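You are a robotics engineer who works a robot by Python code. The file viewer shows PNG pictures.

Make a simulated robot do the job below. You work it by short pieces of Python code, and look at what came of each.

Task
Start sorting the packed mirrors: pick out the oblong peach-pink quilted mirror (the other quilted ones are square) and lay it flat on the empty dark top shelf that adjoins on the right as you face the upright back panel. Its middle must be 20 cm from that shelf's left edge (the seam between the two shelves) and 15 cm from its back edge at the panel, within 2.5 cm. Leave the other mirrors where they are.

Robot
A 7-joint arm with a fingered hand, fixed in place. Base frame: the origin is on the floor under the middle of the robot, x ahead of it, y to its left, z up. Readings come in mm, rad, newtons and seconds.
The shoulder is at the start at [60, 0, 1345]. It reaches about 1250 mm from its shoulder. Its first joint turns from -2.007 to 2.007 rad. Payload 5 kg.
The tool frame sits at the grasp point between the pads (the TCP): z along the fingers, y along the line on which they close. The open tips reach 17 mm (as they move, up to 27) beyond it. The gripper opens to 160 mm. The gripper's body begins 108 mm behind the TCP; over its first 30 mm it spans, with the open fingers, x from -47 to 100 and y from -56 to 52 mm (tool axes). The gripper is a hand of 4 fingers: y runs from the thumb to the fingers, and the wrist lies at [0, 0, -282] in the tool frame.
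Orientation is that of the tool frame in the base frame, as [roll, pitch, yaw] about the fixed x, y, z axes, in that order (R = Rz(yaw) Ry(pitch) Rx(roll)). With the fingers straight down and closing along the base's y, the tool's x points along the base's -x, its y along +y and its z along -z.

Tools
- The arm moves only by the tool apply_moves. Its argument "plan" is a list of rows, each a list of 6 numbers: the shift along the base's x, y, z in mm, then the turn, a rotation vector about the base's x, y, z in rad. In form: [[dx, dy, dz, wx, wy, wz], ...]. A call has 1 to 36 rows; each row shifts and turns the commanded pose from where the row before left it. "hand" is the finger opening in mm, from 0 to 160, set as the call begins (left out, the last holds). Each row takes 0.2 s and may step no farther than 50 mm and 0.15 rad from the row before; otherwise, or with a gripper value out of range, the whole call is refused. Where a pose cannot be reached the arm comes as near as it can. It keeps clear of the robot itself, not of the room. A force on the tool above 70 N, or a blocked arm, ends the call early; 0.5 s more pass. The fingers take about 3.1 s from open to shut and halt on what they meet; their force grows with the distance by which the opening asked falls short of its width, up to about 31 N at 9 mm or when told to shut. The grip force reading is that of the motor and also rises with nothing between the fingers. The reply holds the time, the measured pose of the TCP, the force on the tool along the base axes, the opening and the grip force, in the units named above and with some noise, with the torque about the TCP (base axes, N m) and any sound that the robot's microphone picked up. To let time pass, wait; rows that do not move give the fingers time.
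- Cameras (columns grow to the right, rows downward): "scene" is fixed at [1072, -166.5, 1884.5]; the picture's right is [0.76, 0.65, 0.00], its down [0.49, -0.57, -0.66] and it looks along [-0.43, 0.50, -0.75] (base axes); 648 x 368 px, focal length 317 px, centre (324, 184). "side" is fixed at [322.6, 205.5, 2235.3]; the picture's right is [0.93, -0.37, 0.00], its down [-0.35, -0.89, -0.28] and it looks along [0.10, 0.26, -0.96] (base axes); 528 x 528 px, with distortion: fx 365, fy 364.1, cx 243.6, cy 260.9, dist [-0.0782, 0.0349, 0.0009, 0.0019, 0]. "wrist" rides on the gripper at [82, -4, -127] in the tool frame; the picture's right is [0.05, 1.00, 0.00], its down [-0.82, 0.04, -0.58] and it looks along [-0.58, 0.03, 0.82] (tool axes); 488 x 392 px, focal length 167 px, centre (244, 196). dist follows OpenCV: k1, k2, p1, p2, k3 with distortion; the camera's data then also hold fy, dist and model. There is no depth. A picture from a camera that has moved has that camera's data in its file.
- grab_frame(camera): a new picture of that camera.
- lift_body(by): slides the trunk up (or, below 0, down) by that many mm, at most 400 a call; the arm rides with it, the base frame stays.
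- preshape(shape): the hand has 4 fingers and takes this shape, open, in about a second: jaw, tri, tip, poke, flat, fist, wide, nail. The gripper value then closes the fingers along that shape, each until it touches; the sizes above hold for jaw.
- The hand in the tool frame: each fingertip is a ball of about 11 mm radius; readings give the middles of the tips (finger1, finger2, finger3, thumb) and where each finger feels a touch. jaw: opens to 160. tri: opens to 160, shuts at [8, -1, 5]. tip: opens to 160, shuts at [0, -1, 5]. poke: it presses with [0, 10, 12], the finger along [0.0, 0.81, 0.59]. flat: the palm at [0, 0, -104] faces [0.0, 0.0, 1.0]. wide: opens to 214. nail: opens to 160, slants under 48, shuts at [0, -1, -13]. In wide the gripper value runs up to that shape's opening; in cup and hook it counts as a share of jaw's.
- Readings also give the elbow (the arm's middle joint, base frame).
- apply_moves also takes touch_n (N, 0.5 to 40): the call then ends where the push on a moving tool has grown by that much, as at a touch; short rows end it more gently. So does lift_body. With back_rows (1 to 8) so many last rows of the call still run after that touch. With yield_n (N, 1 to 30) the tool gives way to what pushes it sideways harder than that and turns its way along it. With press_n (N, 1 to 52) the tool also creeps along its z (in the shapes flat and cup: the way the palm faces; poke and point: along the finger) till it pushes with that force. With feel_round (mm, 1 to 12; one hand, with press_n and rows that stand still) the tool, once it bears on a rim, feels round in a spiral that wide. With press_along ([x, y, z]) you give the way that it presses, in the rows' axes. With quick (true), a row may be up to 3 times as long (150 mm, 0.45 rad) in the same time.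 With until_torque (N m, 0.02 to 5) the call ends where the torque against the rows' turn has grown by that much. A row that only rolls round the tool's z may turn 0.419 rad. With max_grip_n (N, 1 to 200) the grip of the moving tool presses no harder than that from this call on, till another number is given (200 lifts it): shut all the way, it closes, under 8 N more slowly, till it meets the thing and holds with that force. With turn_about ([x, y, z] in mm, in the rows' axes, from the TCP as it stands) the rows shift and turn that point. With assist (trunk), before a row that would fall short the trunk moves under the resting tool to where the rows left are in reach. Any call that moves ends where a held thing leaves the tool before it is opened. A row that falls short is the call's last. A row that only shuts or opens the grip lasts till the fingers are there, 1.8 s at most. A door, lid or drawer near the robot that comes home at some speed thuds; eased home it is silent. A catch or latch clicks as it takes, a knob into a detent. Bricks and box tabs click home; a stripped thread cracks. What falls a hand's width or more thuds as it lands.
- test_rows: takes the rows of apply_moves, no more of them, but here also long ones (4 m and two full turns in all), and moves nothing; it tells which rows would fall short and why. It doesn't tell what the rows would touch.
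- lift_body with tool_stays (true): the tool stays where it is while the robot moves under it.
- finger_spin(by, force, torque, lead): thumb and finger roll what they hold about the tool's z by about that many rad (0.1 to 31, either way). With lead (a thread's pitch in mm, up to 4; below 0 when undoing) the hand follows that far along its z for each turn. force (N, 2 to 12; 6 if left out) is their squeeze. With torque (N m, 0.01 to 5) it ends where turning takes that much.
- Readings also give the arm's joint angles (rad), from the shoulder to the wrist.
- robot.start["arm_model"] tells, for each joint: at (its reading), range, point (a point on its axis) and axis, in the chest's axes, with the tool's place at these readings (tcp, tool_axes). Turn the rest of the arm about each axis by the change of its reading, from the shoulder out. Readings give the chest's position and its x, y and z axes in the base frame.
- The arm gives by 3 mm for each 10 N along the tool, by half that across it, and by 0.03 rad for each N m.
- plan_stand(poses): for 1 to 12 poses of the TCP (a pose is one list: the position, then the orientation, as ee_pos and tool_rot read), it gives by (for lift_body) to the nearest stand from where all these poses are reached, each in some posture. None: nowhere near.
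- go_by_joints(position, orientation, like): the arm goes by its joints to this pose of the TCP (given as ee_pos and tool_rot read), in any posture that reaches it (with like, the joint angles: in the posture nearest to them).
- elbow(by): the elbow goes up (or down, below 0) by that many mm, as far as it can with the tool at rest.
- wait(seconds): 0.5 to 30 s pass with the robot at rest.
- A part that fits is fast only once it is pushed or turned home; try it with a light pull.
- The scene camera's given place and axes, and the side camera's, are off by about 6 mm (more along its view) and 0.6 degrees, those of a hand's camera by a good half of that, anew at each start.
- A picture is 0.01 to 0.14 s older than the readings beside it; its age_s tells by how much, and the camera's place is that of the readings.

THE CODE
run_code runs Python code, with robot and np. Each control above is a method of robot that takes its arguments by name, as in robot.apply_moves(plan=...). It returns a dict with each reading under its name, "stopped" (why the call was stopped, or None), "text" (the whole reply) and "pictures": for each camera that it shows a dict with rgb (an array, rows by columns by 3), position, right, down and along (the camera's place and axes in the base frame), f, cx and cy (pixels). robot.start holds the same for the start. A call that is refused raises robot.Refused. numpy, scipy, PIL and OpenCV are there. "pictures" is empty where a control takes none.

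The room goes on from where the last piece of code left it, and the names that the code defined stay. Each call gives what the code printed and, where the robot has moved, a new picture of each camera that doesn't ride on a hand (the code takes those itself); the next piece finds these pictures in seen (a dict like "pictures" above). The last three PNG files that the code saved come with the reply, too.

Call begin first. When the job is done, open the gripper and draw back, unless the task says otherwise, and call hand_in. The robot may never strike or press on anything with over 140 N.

Request:
begin()

```text
The code runs in /workdir/runs/start0.
time: 0.0
ee_pos: [-119.2, 657.2, 1225.4]
tool_rot: [3.141, 0.0, -3.142]
contact_force: [0.0, -0.3, 0.1]
moment: [-0.02, -0.03, -0.04]
opening: 159.8
grip_force: 0.0
shape: jaw
fingertips: [[29.6, 89.9, 6.5], [-0.4, 90.6, 6.4], [-29.8, 89.9, 7.5], [-0.5, -92.3, 4.0]]
joint angles: [-1.538, 0.56, 0.407, 1.698, -0.265, 0.937, 0.476]
elbow: [52.9, 299.4, 1748.2]
trunk travel left (down, up): [-700.0, 290.0]
chest position: [-0.1, 0.7, 1344.7]
chest axes: [[1.0, 0.0004, 0.0], [-0.0004, 1.0, -0.0003], [0.0, 0.0003, 1.0]]
at 0 s; pictures: scene, side
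```

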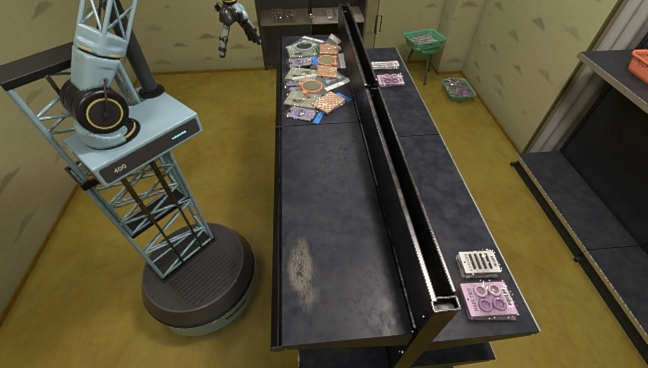

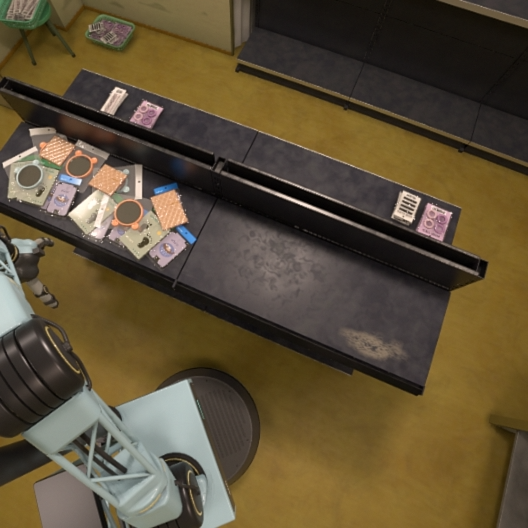

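```python
import cv2, json
from PIL import Image
print(robot.start.keys())
for k,v in robot.start.items():
    if k not in('pictures','text'): print(k, v)
for c,p in robot.start['pictures'].items():
    print(c,{k:v for k,v in p.items() if k!='rgb'})
def crop(rgb,x0,y0,x1,y1,s,name):
    im=Image.fromarray(np.asarray(rgb).astype(np.uint8)).crop((x0,y0,x1,y1)).resize((int((x1-x0)*s),int((y1-y0)*s)),Image.BICUBIC); im.save(name)
P=robot.start['pictures']
crop(P['side']['rgb'],0,100,240,300,5,'a.png')
crop(P['scene']['rgb'],260,20,400,140,8,'b.png')
w=robot.grab_frame(camera='wrist')
print(w.keys())
print({k:v for k,v in w['pictures']['wrist'].items() if k!='rgb'})
crop(w['pictures']['wrist']['rgb'],0,0,488,392,2,'c.png')
```

```text
dict_keys(['stopped', 'text', 'time', 'ee_pos', 'tool_rot', 'contact_force', 'moment', 'opening', 'grip_force', 'shape', 'fingertips', 'joint angles', 'elbow', 'trunk travel left (down, up)', 'chest position', 'chest axes', 'pictures', 'arm_model'])
stopped None
time 0.0
ee_pos [-119.2, 657.2, 1225.4]
tool_rot [3.141, 0.0, -3.142]
contact_force [0.0, -0.3, 0.1]
moment [-0.02, -0.03, -0.04]
opening 159.8
grip_force 0.0
shape jaw
fingertips [[29.6, 89.9, 6.5], [-0.4, 90.6, 6.4], [-29.8, 89.9, 7.5], [-0.5, -92.3, 4.0]]
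joint angles [-1.538, 0.56, 0.407, 1.698, -0.265, 0.937, 0.476]
elbow [52.9, 299.4, 1748.2]
trunk travel left (down, up) [-700.0, 290.0]
chest position [-0.1, 0.7, 1344.7]
chest axes [[1.0, 0.0004, 0.0], [-0.0004, 1.0, -0.0003], [0.0, 0.0003, 1.0]]
arm_model {'at': [-1.53816, 0.56025, 0.40753, 1.69855, -0.26512, 0.93724, 0.477], 'range': [[-1.95477, 1.95477], [-0.31416, 2.70526], [-2.56563, 2.56563], [0.03491, 2.56563], [-2.86234, 2.86234], [-2.00713, 2.00713], [-3.00197, 3.00197]], 'point': [[60.0, -0.4, -99.9], [60.0, -0.5, 0.1], [62.6, 79.0, 127.0], [52.7, 298.7, 402.0], [-3.2, 431.4, 348.4], [-119.1, 655.8, 163.0], [-119.1, 655.9, 93.0]], 'axis': [[0.0, 0.0003, -1.0], [-0.9995, 0.0326, 0.0], [0.0173, 0.5308, 0.8473], [-0.9286, -0.3057, 0.2105], [-0.3699, 0.7163, -0.5916], [-0.8882, -0.4594, -0.0008], [0.0005, 0.0008, -1.0]], 'slides': [False, False, False, False, False, False, False], 'tcp': [-119.0, 656.1, -118.8], 'tool_axes': [[-1.0, -0.0003, -0.0005], [-0.0003, 1.0, 0.0008], [0.0005, 0.0008, -1.0]]}
scene {'position': array([1072. , -166.5, 1884.5]), 'right': array([0.7616, 0.6481, 0.    ]), 'down': array([ 0.4876, -0.573 , -0.6587]), 'along': array([-0.4269,  0.5016, -0.7524]), 'f': 317.1, 'cx': 324.0, 'cy': 184.0, 'age_s': 0.03}
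wrist {'position': array([-202.5,  652.6, 1354.2]), 'right': array([-5.230e-02,  9.986e-01, -6.000e-04]), 'down': array([0.8148, 0.043 , 0.5782]), 'along': array([ 0.5775,  0.0297, -0.8159]), 'f': 167.4, 'cx': 244.0, 'cy': 196.0, 'age_s': 0.032}
side {'position': array([ 322.6,  205.5, 2235.3]), 'right': array([ 0.9305, -0.3663,  0.    ]), 'down': array([-0.3517, -0.8934, -0.2797]), 'along': array([ 0.1025,  0.2602, -0.9601]), 'f': 365.0, 'cx': 243.6, 'cy': 260.9, 'fy': 364.1, 'dist': array([-0.0782,  0.0349,  0.0009,  0.0019,  0.    ]), 'model': 'radial', 'age_s': 0.023}
dict_keys(['stopped', 'text', 'taken', 'pictures'])
{'position': array([-202.2,  652.7, 1354.2]), 'right': array([-5.180e-02,  9.987e-01, -6.000e-04]), 'down': array([0.8148, 0.0426, 0.5782]), 'along': array([ 0.5775,  0.0295, -0.8159]), 'f': 167.4, 'cx': 244.0, 'cy': 196.0, 'age_s': 0.022}
at 2 s; pictures: a.png, b.png, c.png
```

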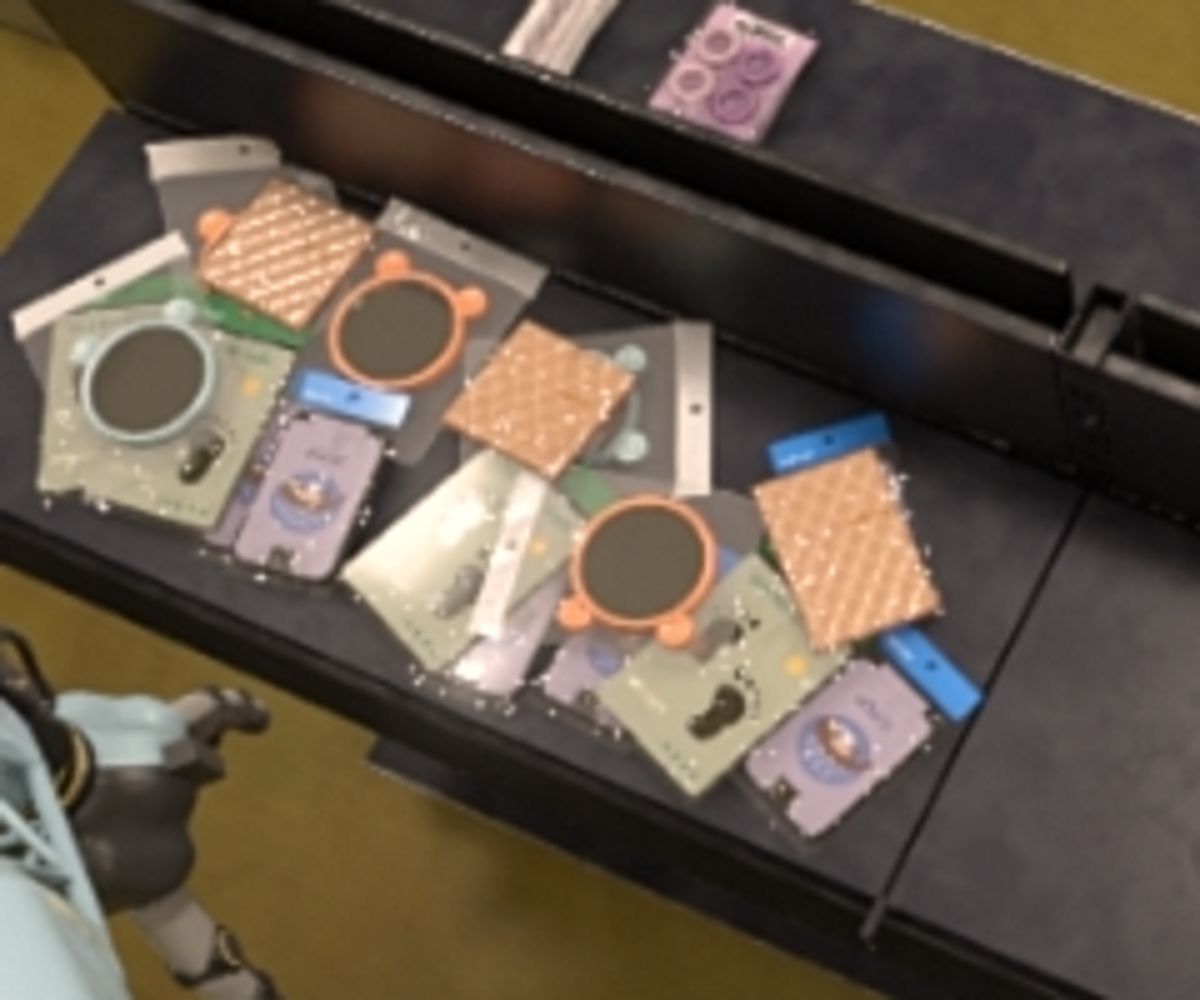

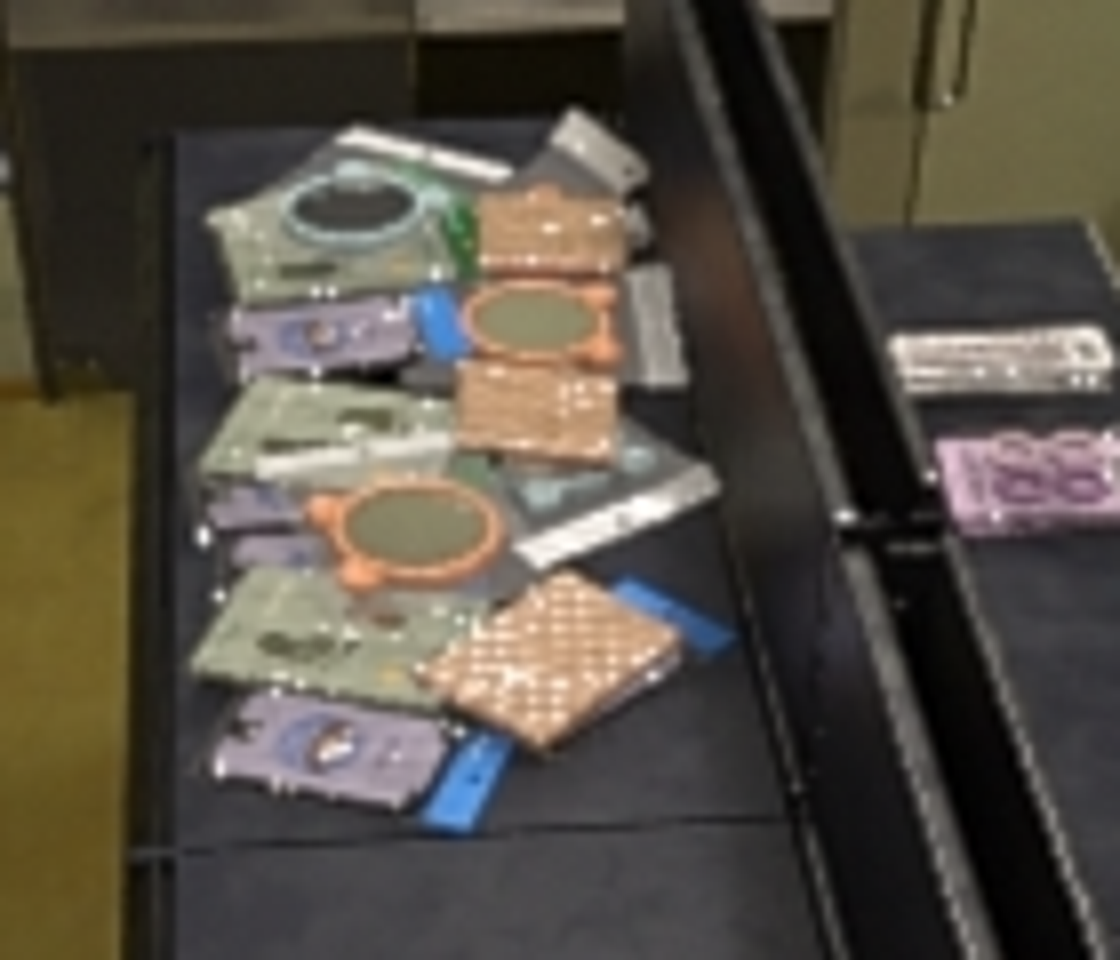

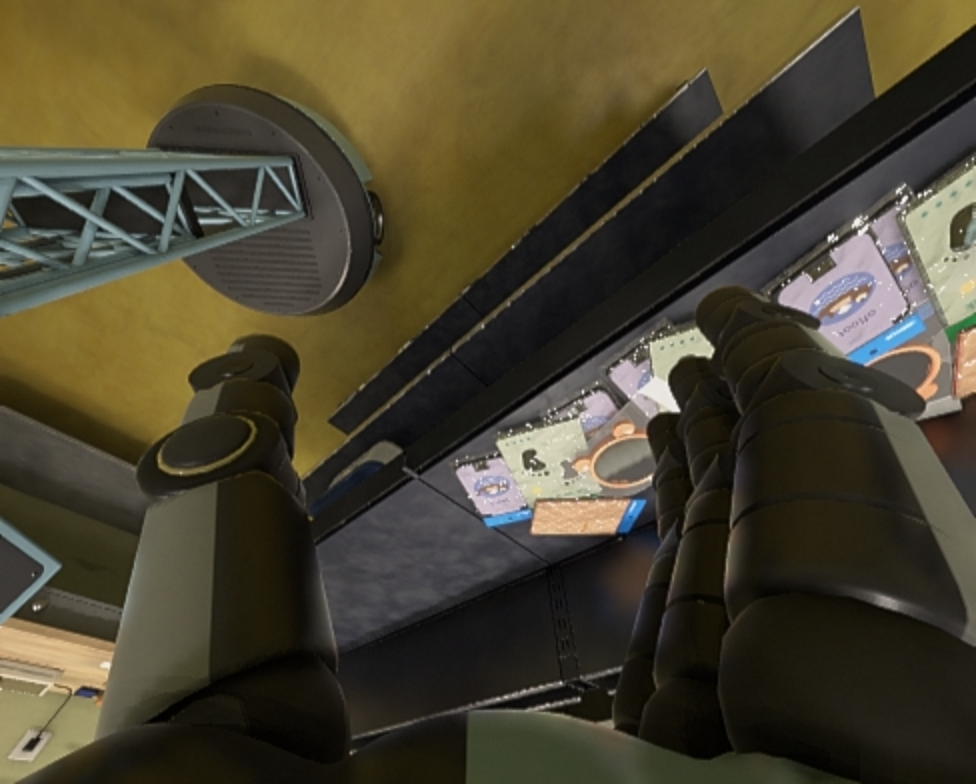

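```python
from scipy.spatial.transform import Rotation as Rot
def ray(p,u,v):
    if 'dist' in p:
        K=np.array([[p['f'],0,p['cx']],[0,p.get('fy',p['f']),p['cy']],[0,0,1.]])
        xy=cv2.undistortPoints(np.array([[[u,v]]],float),K,np.array(p['dist'],float))[0,0]
    else: xy=((u-p['cx'])/p['f'],(v-p['cy'])/p['f'])
    d=np.array(p['right'])*xy[0]+np.array(p['down'])*xy[1]+np.array(p['along'])
    return np.array(p['position'],float),d/np.linalg.norm(d)
def proj(p,X):
    d=np.array(X,float)-p['position']; c=np.array([d@p['right'],d@p['down'],d@p['along']])
    if 'dist' in p:
        K=np.array([[p['f'],0,p['cx']],[0,p.get('fy',p['f']),p['cy']],[0,0,1.]])
        return cv2.projectPoints(c.reshape(1,1,3),np.zeros(3),np.zeros(3),K,np.array(p['dist'],float))[0][0,0]
    return np.array([p['cx']+p['f']*c[0]/c[2],p['cy']+p['f']*c[1]/c[2]])
def tri(*obs):
    A=np.zeros((3,3));b=np.zeros(3);R=[]
    for p,u,v in obs:
        o,d=ray(p,u,v);M=np.eye(3)-np.outer(d,d);A+=M;b+=M@o;R.append((M,o))
    X=np.linalg.solve(A,b)
    return X.round(1),[round(float(np.linalg.norm(M@(X-o))),1) for M,o in R]
def onz(p,u,v,z):
    o,d=ray(p,u,v);return (o+d*(z-o[2])/d[2]).round(1)
S=P['side'];C=P['scene'];W0=w['pictures']['wrist']
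sd=lambda x,y:(S,x/5-0.5,100+y/5-0.5)
sc=lambda x,y:(C,260+x/8-0.5,20+y/8-0.5)
wr=lambda x,y:(W0,x/2-.5,y/2-.5)
for n,a,b in [('c1',(753,488),(566,570)),('c2',(872,448),(682,635)),('c3',(942,608),(543,745)),('c4',(817,652),(418,676)),('seam back',(1087,490),(795,818)),('seam front',(885,900),(178,853)),('far left back',(110,110),(600,118))]:
    print(n,tri(sd(*a),sc(*b)))
print(tri(sd(1087,490),sc(795,818),wr(551,565)))
print(tri(sd(885,900),sc(178,853),wr(416,474)))
crop(S['rgb'],150,130,528,420,3,'a.png')
crop(C['rgb'],250,80,500,368,4,'b.png')
```

```text
c1 (array([ 220.8,  883.5, 1027.6]), [2.3, 2.3])
c2 (array([ 311.6,  883.5, 1022.2]), [3.7, 3.7])
c3 (array([ 319.6,  743.7, 1024. ]), [2.0, 2.0])
c4 (array([ 225.8,  743.2, 1027.9]), [1.8, 1.8])
seam back (array([ 451.4,  804.1, 1003. ]), [0.9, 0.9])
seam front (array([ 211.3,  560.6, 1002.6]), [1.9, 1.9])
far left back (array([-179.1, 1416.6, 1011.6]), [8.6, 8.6])
(array([ 452. ,  805.3, 1006.2]), [1.8, 3.9, 5.6])
(array([ 210.3,  560.7, 1000.9]), [2.7, 1.3, 1.6])
at 2 s; pictures: a.png, b.png
```

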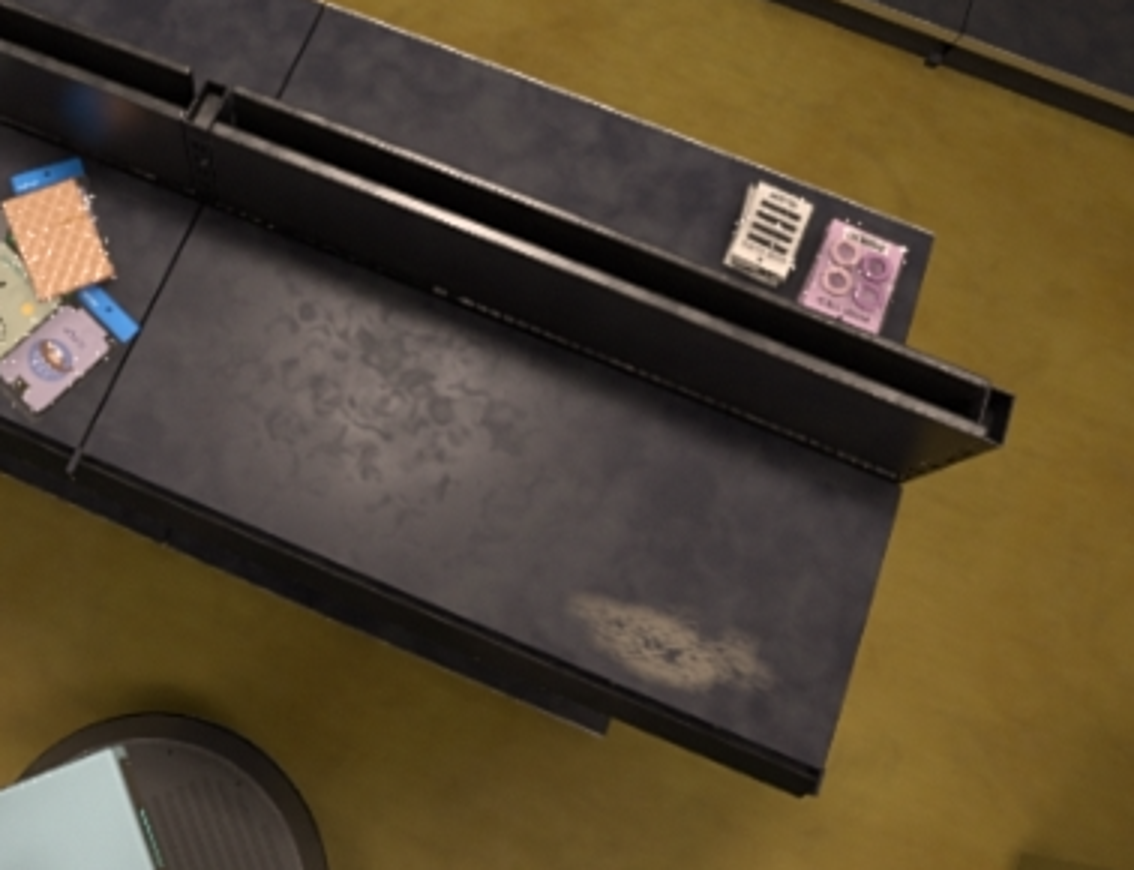

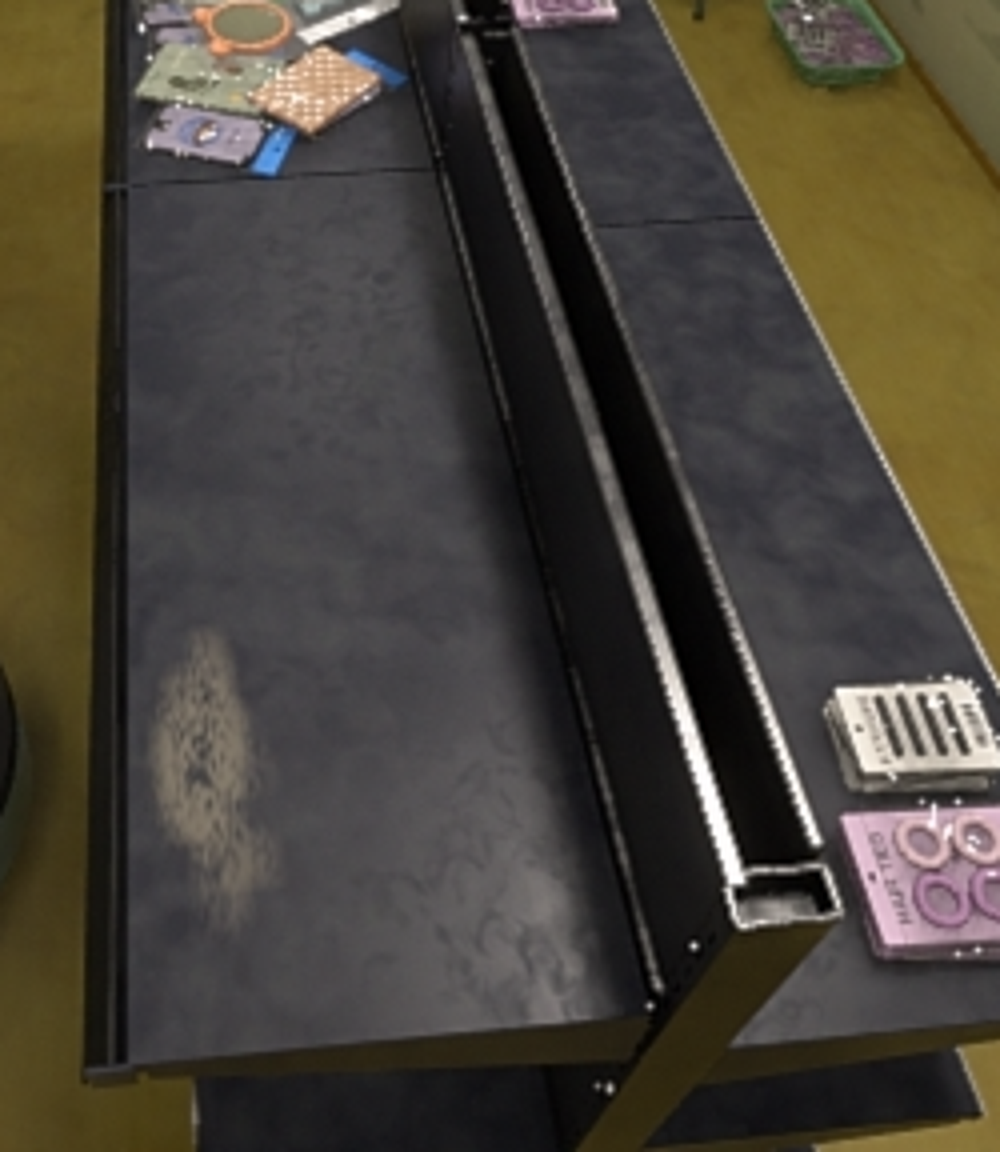

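```python
sd2=lambda x,y:(S,150+x/3-0.5,130+y/3-0.5)
sc2=lambda x,y:(C,250+x/4-0.5,80+y/4-0.5)
for n,a,b in [('back right',(900,484),(648,1015)),('front right',(825,770),(128,1062)),('panel top front right',(1002,445),(737,928)),('panel top back right',(1014,397),(840,917)),('seam back',(201,207),(436,168)),('seam front',(82,447),(128,186))]:
    print(n,tri(sd2(*a),sc2(*b)))
print(robot.start['text'])
```

```text
back right (array([1082.8,  173.8, 1005.4]), [0.4, 0.4])
front right (array([ 844.4,  -69.1, 1010. ]), [2.5, 2.5])
panel top front right (array([1094.2,  174.8, 1182.5]), [0.7, 0.7])
panel top back right (array([1133.4,  214.7, 1184.2]), [1.9, 1.9])
seam back (array([ 449.3,  801.7, 1004. ]), [0.6, 0.6])
seam front (array([ 212.7,  560.9, 1004.8]), [4.1, 4.1])
time: 0.0
ee_pos: [-119.2, 657.2, 1225.4]
tool_rot: [3.141, 0.0, -3.142]
contact_force: [0.0, -0.3, 0.1]
moment: [-0.02, -0.03, -0.04]
opening: 159.8
grip_force: 0.0
shape: jaw
fingertips: [[29.6, 89.9, 6.5], [-0.4, 90.6, 6.4], [-29.8, 89.9, 7.5], [-0.5, -92.3, 4.0]]
joint angles: [-1.538, 0.56, 0.407, 1.698, -0.265, 0.937, 0.476]
elbow: [52.9, 299.4, 1748.2]
trunk travel left (down, up): [-700.0, 290.0]
chest position: [-0.1, 0.7, 1344.7]
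chest axes: [[1.0, 0.0004, 0.0], [-0.0004, 1.0, -0.0003], [0.0, 0.0003, 1.0]]
at 2 s; pictures: none, as the robot has not moved
```

```python
last=robot.start
def Rof(r): return Rot.from_euler('xyz',r['tool_rot'])
def Rdown(ang_deg):
    # tool x direction angle in base xy plane
    a=np.radians(ang_deg);x=np.array([np.cos(a),np.sin(a),0]);z=np.array([0,0,-1.]);return Rot.from_matrix(np.c_[x,np.cross(z,x),z])
cmdP=np.array(last['ee_pos'],float);cmdR=Rof(last)
def rows(p,R=None,step=30,rs=0.1,frm=None):
    p0,R0=(np.array(last['ee_pos'],float),Rof(last)) if frm is None else frm
    d=np.array(p,float)-p0
    wv=np.zeros(3) if R is None else (R*R0.inv()).as_rotvec()
    n=max(1,int(np.ceil(max(np.linalg.norm(d)/step,np.linalg.norm(wv)/rs))))
    return [list(map(float,np.r_[d/n,wv/n]))]*n
def show(r):
    print({k:r.get(k) for k in ['stopped','time','ee_pos','tool_rot','contact_force','moment','opening','grip_force','fingertips','joint angles','elbow']})
def go(p,R=None,step=30,rs=0.1,**kw):
    global last
    last=robot.apply_moves(plan=rows(p,R,step,rs),**kw);print(last['text']);return last
def wpic(name,s=2,box=(0,0,488,392)):
    p=robot.grab_frame(camera='wrist')['pictures']['wrist'];crop(p['rgb'],*box,s,name);return p
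pl=rows([255,760,1235],Rdown(-90))
print(robot.test_rows(plan=pl)['text'])
```

```text
every row is in reach
fingertips at the last pose, as now bent (base frame): [[165.0, 729.0, 1229.0], [165.0, 759.0, 1229.0], [165.0, 789.0, 1229.0], [347.0, 759.0, 1231.0]]
at 4 s; pictures: scene, side
```

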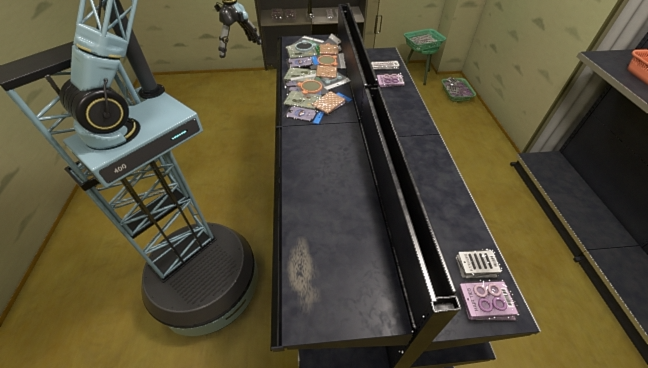

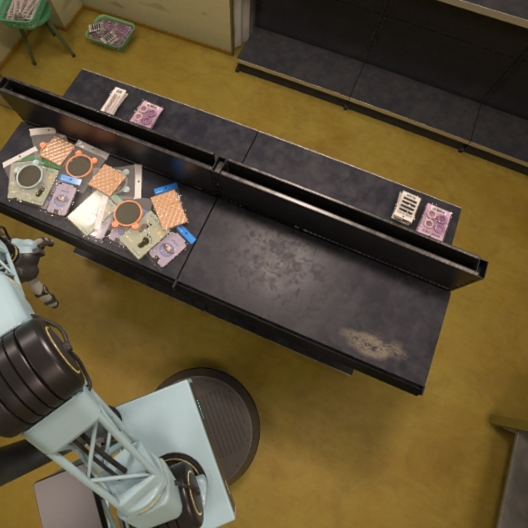

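```python
go([255,760,1235],Rdown(-90))
W1=wpic('a.png',2.5)
go([265,770,1130],Rdown(-90),step=20)
W2=wpic('b.png',2.5)
```

```text
time: 10.2
ee_pos: [254.4, 759.6, 1235.1]
tool_rot: [3.136, -0.003, -1.568]
contact_force: [-0.5, 0.2, -0.5]
moment: [0.02, 0.0, 0.01]
opening: 159.8
grip_force: 0.0
shape: jaw
fingertips: [[30.0, 89.9, 5.5], [0.2, 90.2, 6.1], [-29.2, 89.3, 6.3], [-0.5, -92.3, 4.0]]
joint angles: [-0.902, 0.817, 0.716, 1.353, -0.541, 1.173, -1.477]
elbow: [275.9, 321.4, 1663.0]
joints allow a turn about the tool's z of: [5.236, -1.745]
trunk travel left (down, up): [-700.0, 290.0]
chest position: [-1.2, -1.1, 1343.3]
chest axes: [[1.0, 0.0001, 0.0004], [-0.0001, 1.0, -0.0003], [-0.0004, 0.0003, 1.0]]
time: 12.7
ee_pos: [265.2, 769.7, 1129.4]
tool_rot: [-3.139, 0.001, -1.57]
contact_force: [0.5, -0.4, -0.1]
moment: [-0.03, -0.06, -0.03]
opening: 159.8
grip_force: 0.0
shape: jaw
fingertips: [[30.0, 89.9, 5.5], [0.2, 90.2, 6.1], [-29.2, 89.3, 6.3], [-0.5, -92.3, 4.0]]
joint angles: [-0.93, 0.934, 0.653, 1.37, -0.606, 1.038, -1.445]
elbow: [291.9, 352.4, 1614.1]
joints allow a turn about the tool's z of: [5.236, -1.745]
trunk travel left (down, up): [-700.0, 290.0]
chest position: [-0.1, 0.5, 1345.6]
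chest axes: [[1.0, 0.0, 0.0], [0.0, 1.0, -0.0003], [0.0, 0.0003, 1.0]]
at 13 s; pictures: scene, side, a.png, b.png
```

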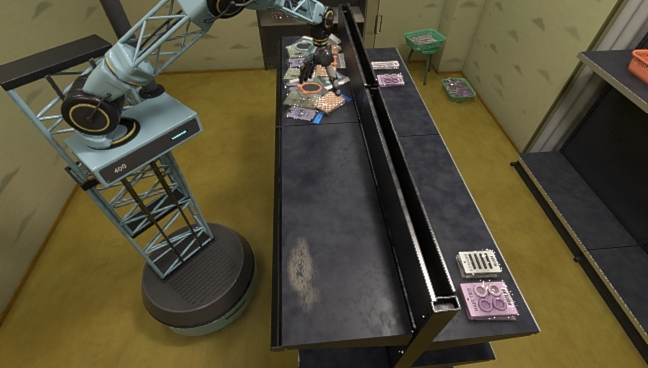

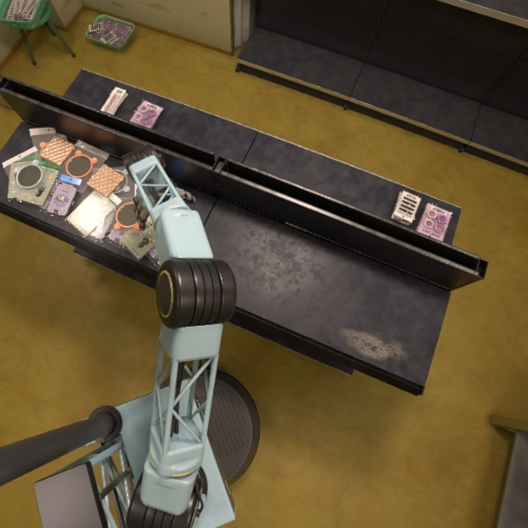

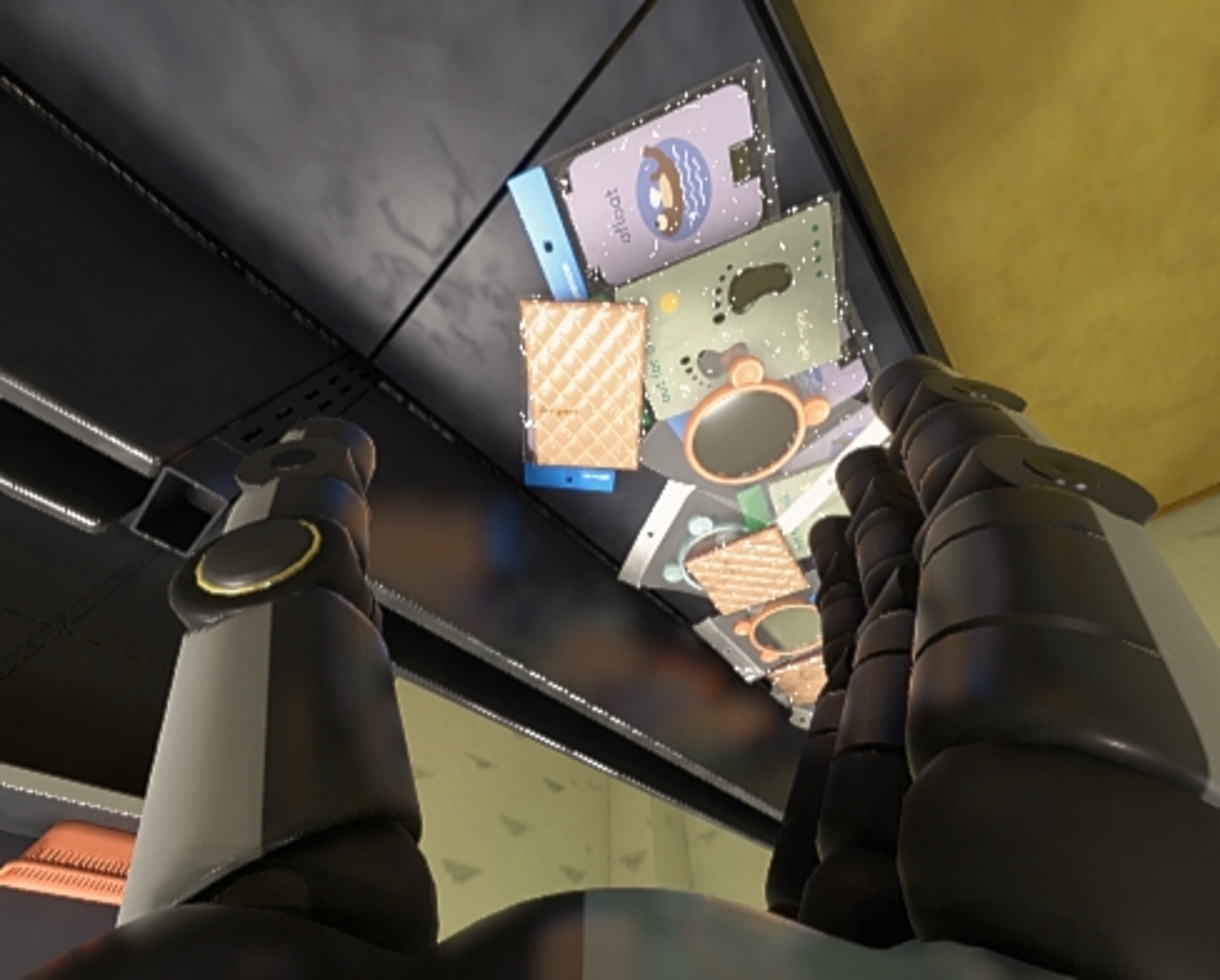

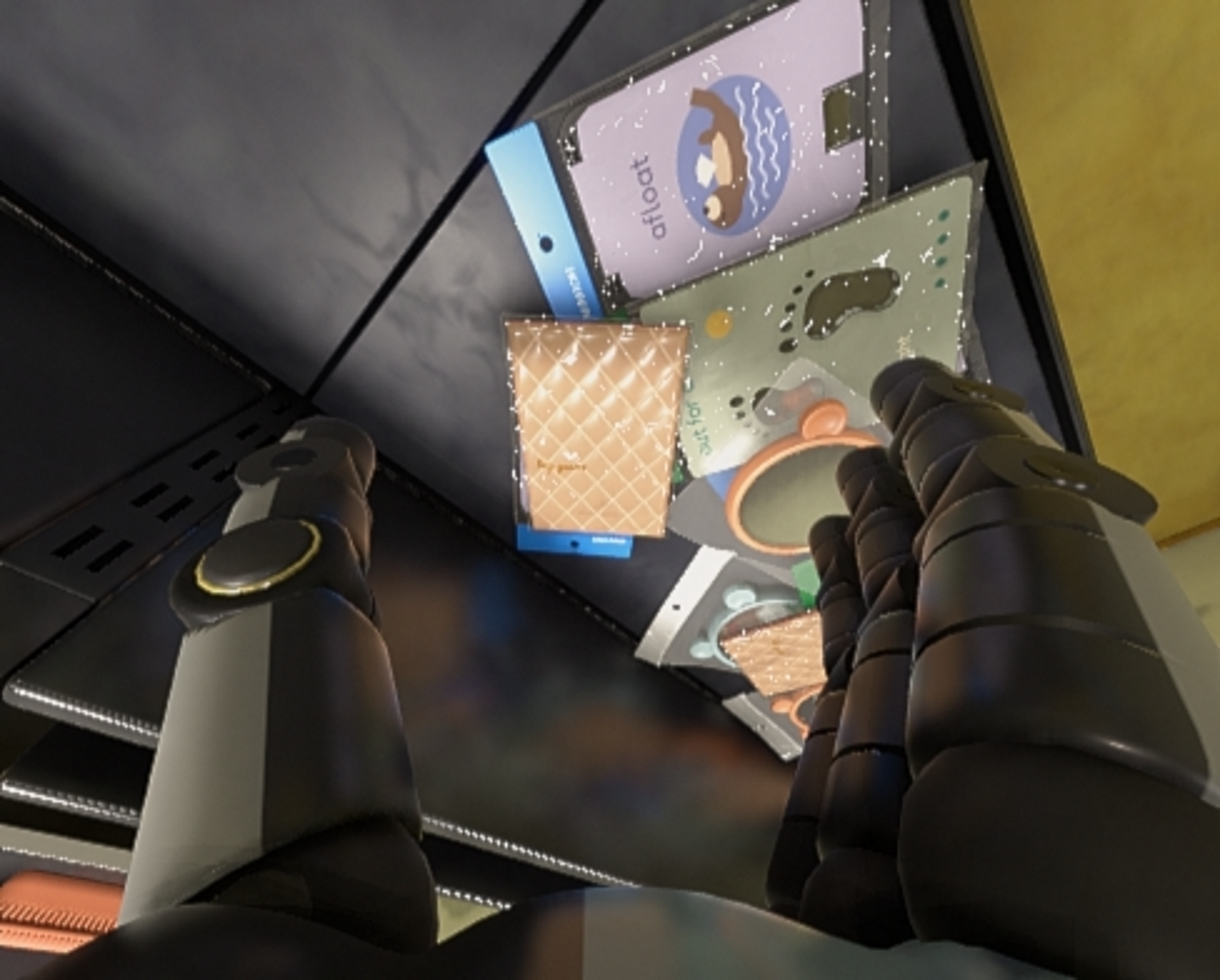

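```python
go([265,780,1075],Rdown(-90),step=15)
W3=wpic('a.png',6,(170,90,330,260))
go([300,740,1100],Rdown(-90),step=15)
pl=rows([375,700,1080],Rdown(-45),step=15)
print(robot.test_rows(plan=pl)['text'])
go([375,700,1080],Rdown(-45),step=15)
W4=wpic('b.png',2.5)
```

```text
time: 14.7
ee_pos: [266.4, 778.8, 1075.7]
tool_rot: [-3.139, 0.001, -1.57]
contact_force: [-0.2, -0.9, 0.1]
moment: [0.0, -0.02, -0.04]
opening: 159.8
grip_force: 0.1
shape: jaw
fingertips: [[30.0, 89.9, 5.5], [0.2, 90.2, 6.1], [-29.2, 89.3, 6.3], [-0.5, -92.3, 4.0]]
joint angles: [-0.958, 1.009, 0.621, 1.342, -0.635, 0.99, -1.435]
elbow: [291.6, 374.9, 1581.2]
joints allow a turn about the tool's z of: [5.236, -1.745]
trunk travel left (down, up): [-700.0, 290.0]
chest position: [0.0, 0.5, 1345.5]
chest axes: [[1.0, 0.0, -0.0001], [0.0, 1.0, -0.0003], [0.0001, 0.0003, 1.0]]
time: 16.6
ee_pos: [300.9, 739.7, 1099.9]
tool_rot: [-3.138, 0.004, -1.572]
contact_force: [-0.5, -0.5, -0.3]
moment: [0.03, 0.01, 0.01]
opening: 159.8
grip_force: 0.1
shape: jaw
fingertips: [[30.0, 89.9, 5.5], [0.2, 90.2, 6.1], [-29.2, 89.3, 6.3], [-0.5, -92.3, 4.0]]
joint angles: [-0.869, 0.934, 0.635, 1.445, -0.623, 0.965, -1.471]
elbow: [313.1, 336.7, 1612.8]
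joints allow a turn about the tool's z of: [5.411, -1.745]
trunk travel left (down, up): [-700.0, 290.0]
chest position: [0.1, 0.3, 1345.5]
chest axes: [[1.0, 0.0001, -0.0002], [-0.0001, 1.0, -0.0001], [0.0002, 0.0001, 1.0]]
every row is in reach
fingertips at the last pose, as now bent (base frame): [[332.0, 616.0, 1075.0], [310.0, 637.0, 1075.0], [289.0, 658.0, 1075.0], [439.0, 766.0, 1076.0]]
time: 18.8
ee_pos: [372.9, 700.2, 1081.7]
tool_rot: [3.137, -0.004, -0.787]
contact_force: [-0.2, -0.5, 1.0]
moment: [0.0, -0.03, 0.01]
opening: 159.8
grip_force: 0.0
shape: jaw
fingertips: [[30.0, 89.9, 5.5], [0.2, 90.2, 6.1], [-29.2, 89.3, 6.3], [-0.5, -92.3, 4.0]]
joint angles: [-0.677, 1.002, 0.78, 1.477, -0.784, 0.998, -2.26]
elbow: [381.3, 298.2, 1588.4]
joints allow a turn about the tool's z of: [6.283, -0.873]
trunk travel left (down, up): [-700.0, 290.0]
chest position: [-0.2, 0.6, 1345.5]
chest axes: [[1.0, 0.0001, 0.0001], [-0.0001, 1.0, -0.0004], [-0.0001, 0.0004, 1.0]]
at 19 s; pictures: scene, side, a.png, b.png
```

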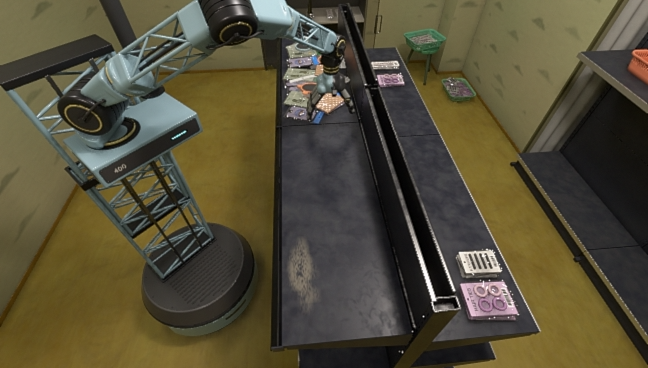

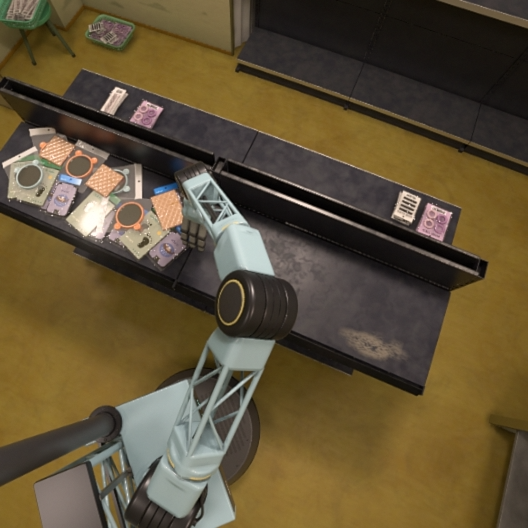

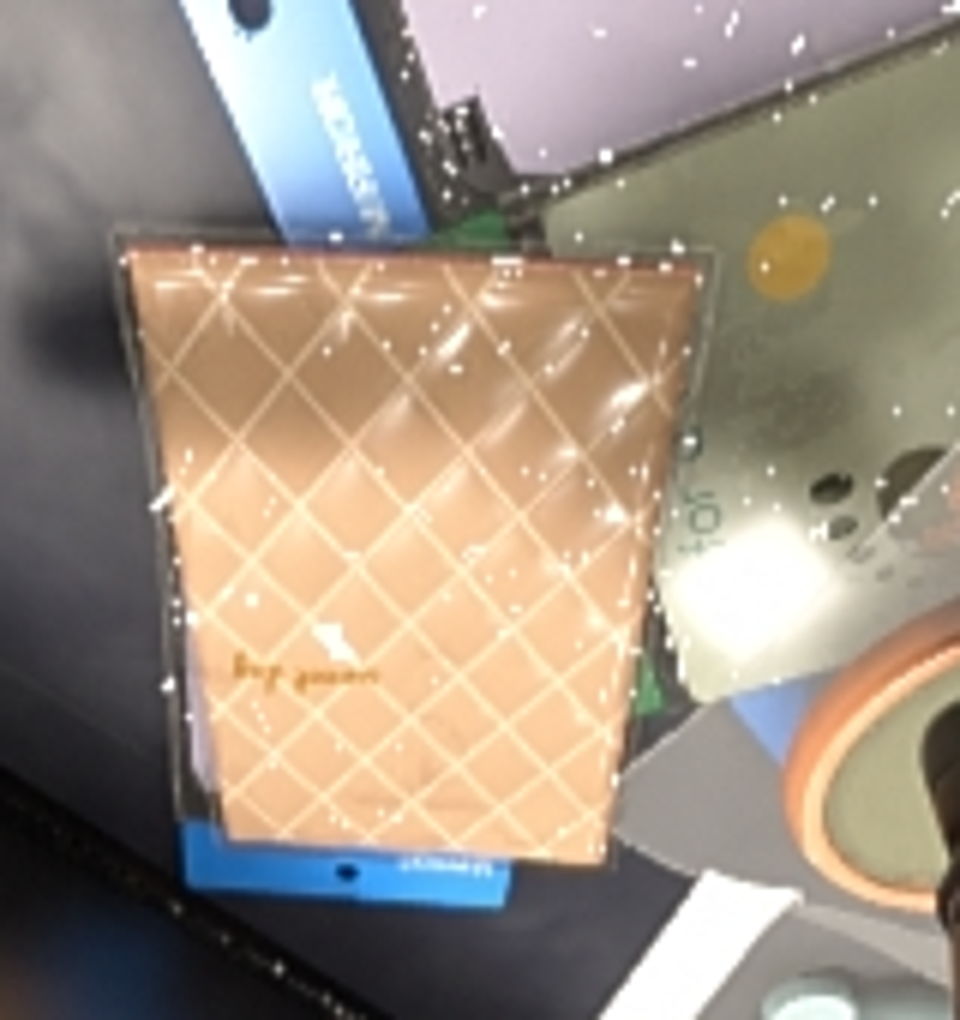

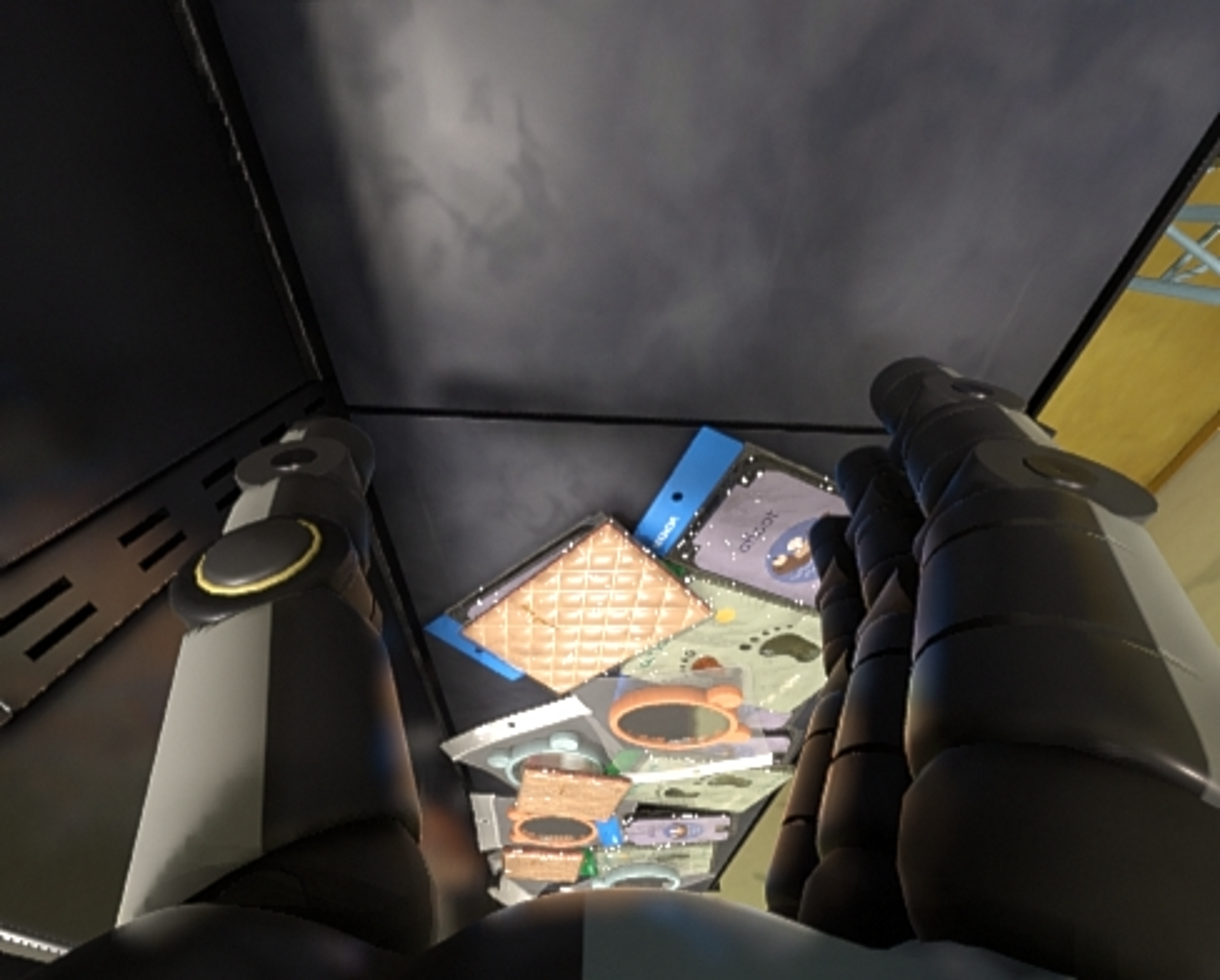

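```python
f=lambda W,s,x0=0,y0=0:(lambda x,y:(W,x0+x/s-.5,y0+y/s-.5))
w1,w2,w3,w4=f(W1,2.5),f(W2,2.5),f(W3,6,170,90),f(W4,2.5)
pts={'NR':[(523,302),(507,320),(130,255),(612,521)],'NL':[(645,305),(686,326),(697,272),(712,610)],'FL':[(638,468),(664,535),(603,860),(563,692)],'FR':[(536,464),(533,529),(228,838),(462,632)],
'hdr far R':[(526,485),(517,550),(186,888),(425,627)],'hdr far L':[(612,491),(630,557),(503,907),(514,681)],'sun':[(669,302),(719,324),(790,258),(725,615)],'hdr hole':[(569,480),(574,544),(347,872),(479,650)],'hole2':[(548,247),(545,244),(250,8),(677,497)]}
for n,q in pts.items():
    print(n,tri(*[g(*a) for g,a in zip((w1,w2,w3,w4),q)]))
print('seam back',tri(w1(370,358),w2(309,397),w4(347,408)))
crop(W4['rgb'],160,160,320,300,7,'a.png')
```

```text
NR (array([ 321.6,  745.7, 1025.7]), [1.3, 2.1, 1.4, 1.2])
NL (array([ 228.2,  741.9, 1034. ]), [1.5, 2.0, 2.6, 2.5])
FL (array([ 221.6,  886.4, 1030.4]), [1.9, 0.9, 1.2, 2.4])
FR (array([ 317.3,  890.3, 1024.7]), [1.9, 0.6, 1.7, 2.1])
hdr far R (array([ 332.4,  922.1, 1013.8]), [1.6, 0.9, 1.1, 0.9])
hdr far L (array([ 243.2,  924.3, 1015.4]), [1.5, 1.1, 1.2, 2.4])
sun (array([ 210.4,  741. , 1027.5]), [2.0, 1.6, 1.6, 3.4])
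hdr hole (array([ 287.7,  914.4, 1013.2]), [1.4, 0.8, 1.4, 2.1])
hole2 (array([ 302. ,  710.6, 1013.6]), [1.3, 1.8, 1.4, 3.1])
seam back (array([ 456.3,  801.2, 1010.7]), [2.2, 1.5, 3.5])
at 19 s; pictures: a.png
```

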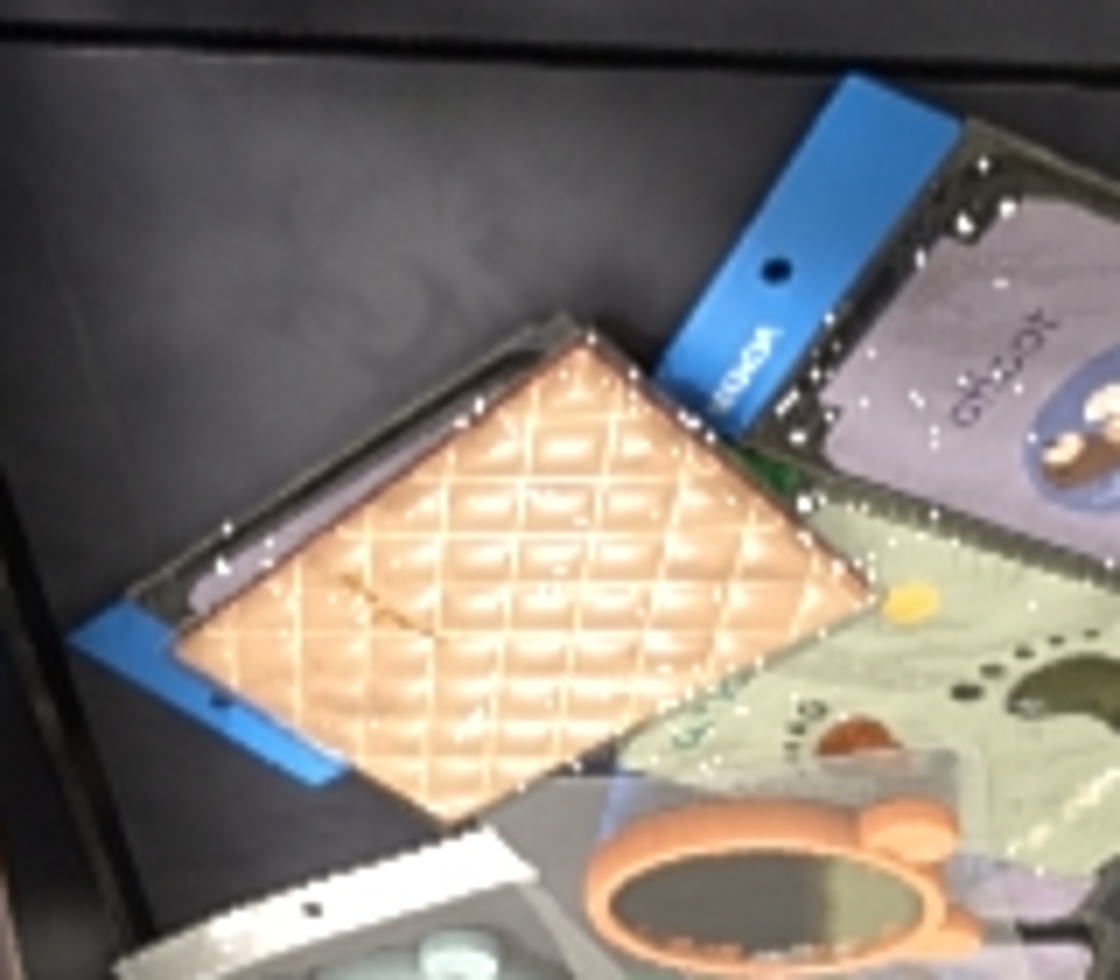

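```python
def Rtilt(ang,t):
    # tool x azimuth ang (when down), tilted by t deg so that the camera side goes down
    return Rdown(ang)*Rot.from_rotvec([0,-np.radians(t),0])
R=Rtilt(-60,35);print(R.as_matrix().round(2))
tgt=np.array([335,730,1085.])
print('cam',tgt+R.apply([82,-4,-127]),'wrist',tgt+R.apply([0,0,-282]))
def clear(p,R):
    pts=[[x,y,z] for x in(-50,50) for y in(-106,101) for z in(-100,17)]+[[x,y,z] for x in(-47,105) for y in(-56,56) for z in(-108,-160)]
    X=np.array(p)+R.apply(pts)
    dp=(np.array([451,802])-X[:,:2])@np.array([.705,.709])
    return 'minz',X[:,2].min().round(),'panel',dp[X[:,2]<1200].min().round()
print(clear(tgt,R))
print(robot.test_rows(plan=rows(tgt,R))['text'])
```

```text
[[ 0.41 -0.87 -0.29]
 [-0.71 -0.5   0.5 ]
 [-0.57  0.   -0.82]]
cam [ 408.47143914  610.74373451 1141.99904184] wrist [ 415.87427753  589.9216423  1316.00087649]
('minz', np.float64(1042.0), 'panel', np.float64(17.0))
every row is in reach
fingertips at the last pose, as now bent (base frame): [[269.0, 668.0, 1062.0], [257.0, 689.0, 1079.0], [244.0, 710.0, 1096.0], [415.0, 779.0, 1081.0]]
at 21 s; pictures: scene, side
```

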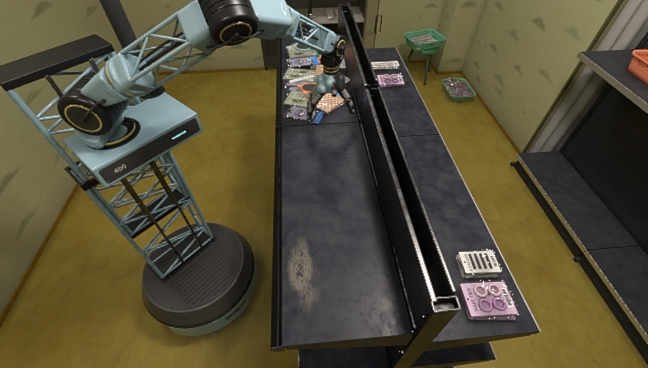

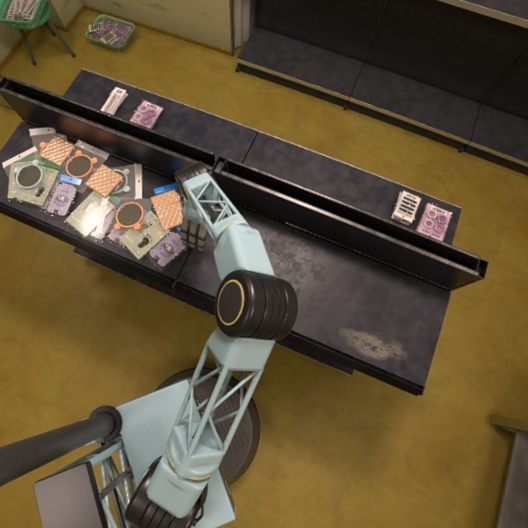

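```python
R=Rtilt(-55,42);tgt=np.array([300,745,1092.]);print(clear(tgt,R))
print(robot.test_rows(plan=rows(tgt,R))['text'])
go([345,700,1100],Rtilt(-55,15),step=15,rs=0.06)
go(tgt,R,step=15,rs=0.06)
W5=wpic('a.png',2.5)
print(W5['position'])
```

```text
('minz', np.float64(1046.0), 'panel', np.float64(34.0))
every row is in reach
fingertips at the last pose, as now bent (base frame): [[238.0, 679.0, 1066.0], [225.0, 697.0, 1086.0], [213.0, 715.0, 1107.0], [375.0, 800.0, 1088.0]]
time: 25.2
ee_pos: [346.3, 701.6, 1099.1]
tool_rot: [-3.14, 0.262, -0.96]
contact_force: [-0.1, -0.1, 0.3]
moment: [-0.01, -0.02, 0.02]
opening: 159.8
grip_force: 0.0
shape: jaw
fingertips: [[30.0, 89.9, 5.5], [0.2, 90.2, 6.1], [-29.2, 89.3, 6.3], [-0.5, -92.3, 4.0]]
joint angles: [-0.529, 0.962, 0.871, 1.635, -0.688, 0.745, -2.161]
elbow: [411.7, 244.2, 1609.5]
joints allow a turn about the tool's z of: [6.283, -1.047]
trunk travel left (down, up): [-700.0, 290.0]
chest position: [-0.3, 0.8, 1345.5]
chest axes: [[1.0, 0.0001, 0.0001], [-0.0001, 1.0, -0.0005], [-0.0001, 0.0005, 1.0]]
time: 27.7
ee_pos: [300.7, 744.8, 1091.4]
tool_rot: [3.137, 0.736, -0.963]
contact_force: [0.4, -0.1, 0.2]
moment: [0.01, -0.02, -0.01]
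opening: 159.8
grip_force: 0.1
shape: jaw
fingertips: [[30.0, 89.9, 5.5], [0.2, 90.2, 6.1], [-29.2, 89.3, 6.3], [-0.5, -92.3, 4.0]]
joint angles: [-0.33, 1.183, 1.079, 1.737, -0.656, 0.398, -2.325]
elbow: [494.2, 187.6, 1514.3]
joints allow a turn about the tool's z of: [6.283, -1.047]
trunk travel left (down, up): [-700.0, 290.0]
chest position: [0.1, 0.5, 1345.5]
chest axes: [[1.0, 0.0, -0.0002], [0.0, 1.0, -0.0003], [0.0002, 0.0003, 1.0]]
[ 387.6  627.5 1132.2]
at 28 s; pictures: scene, side, a.png
```

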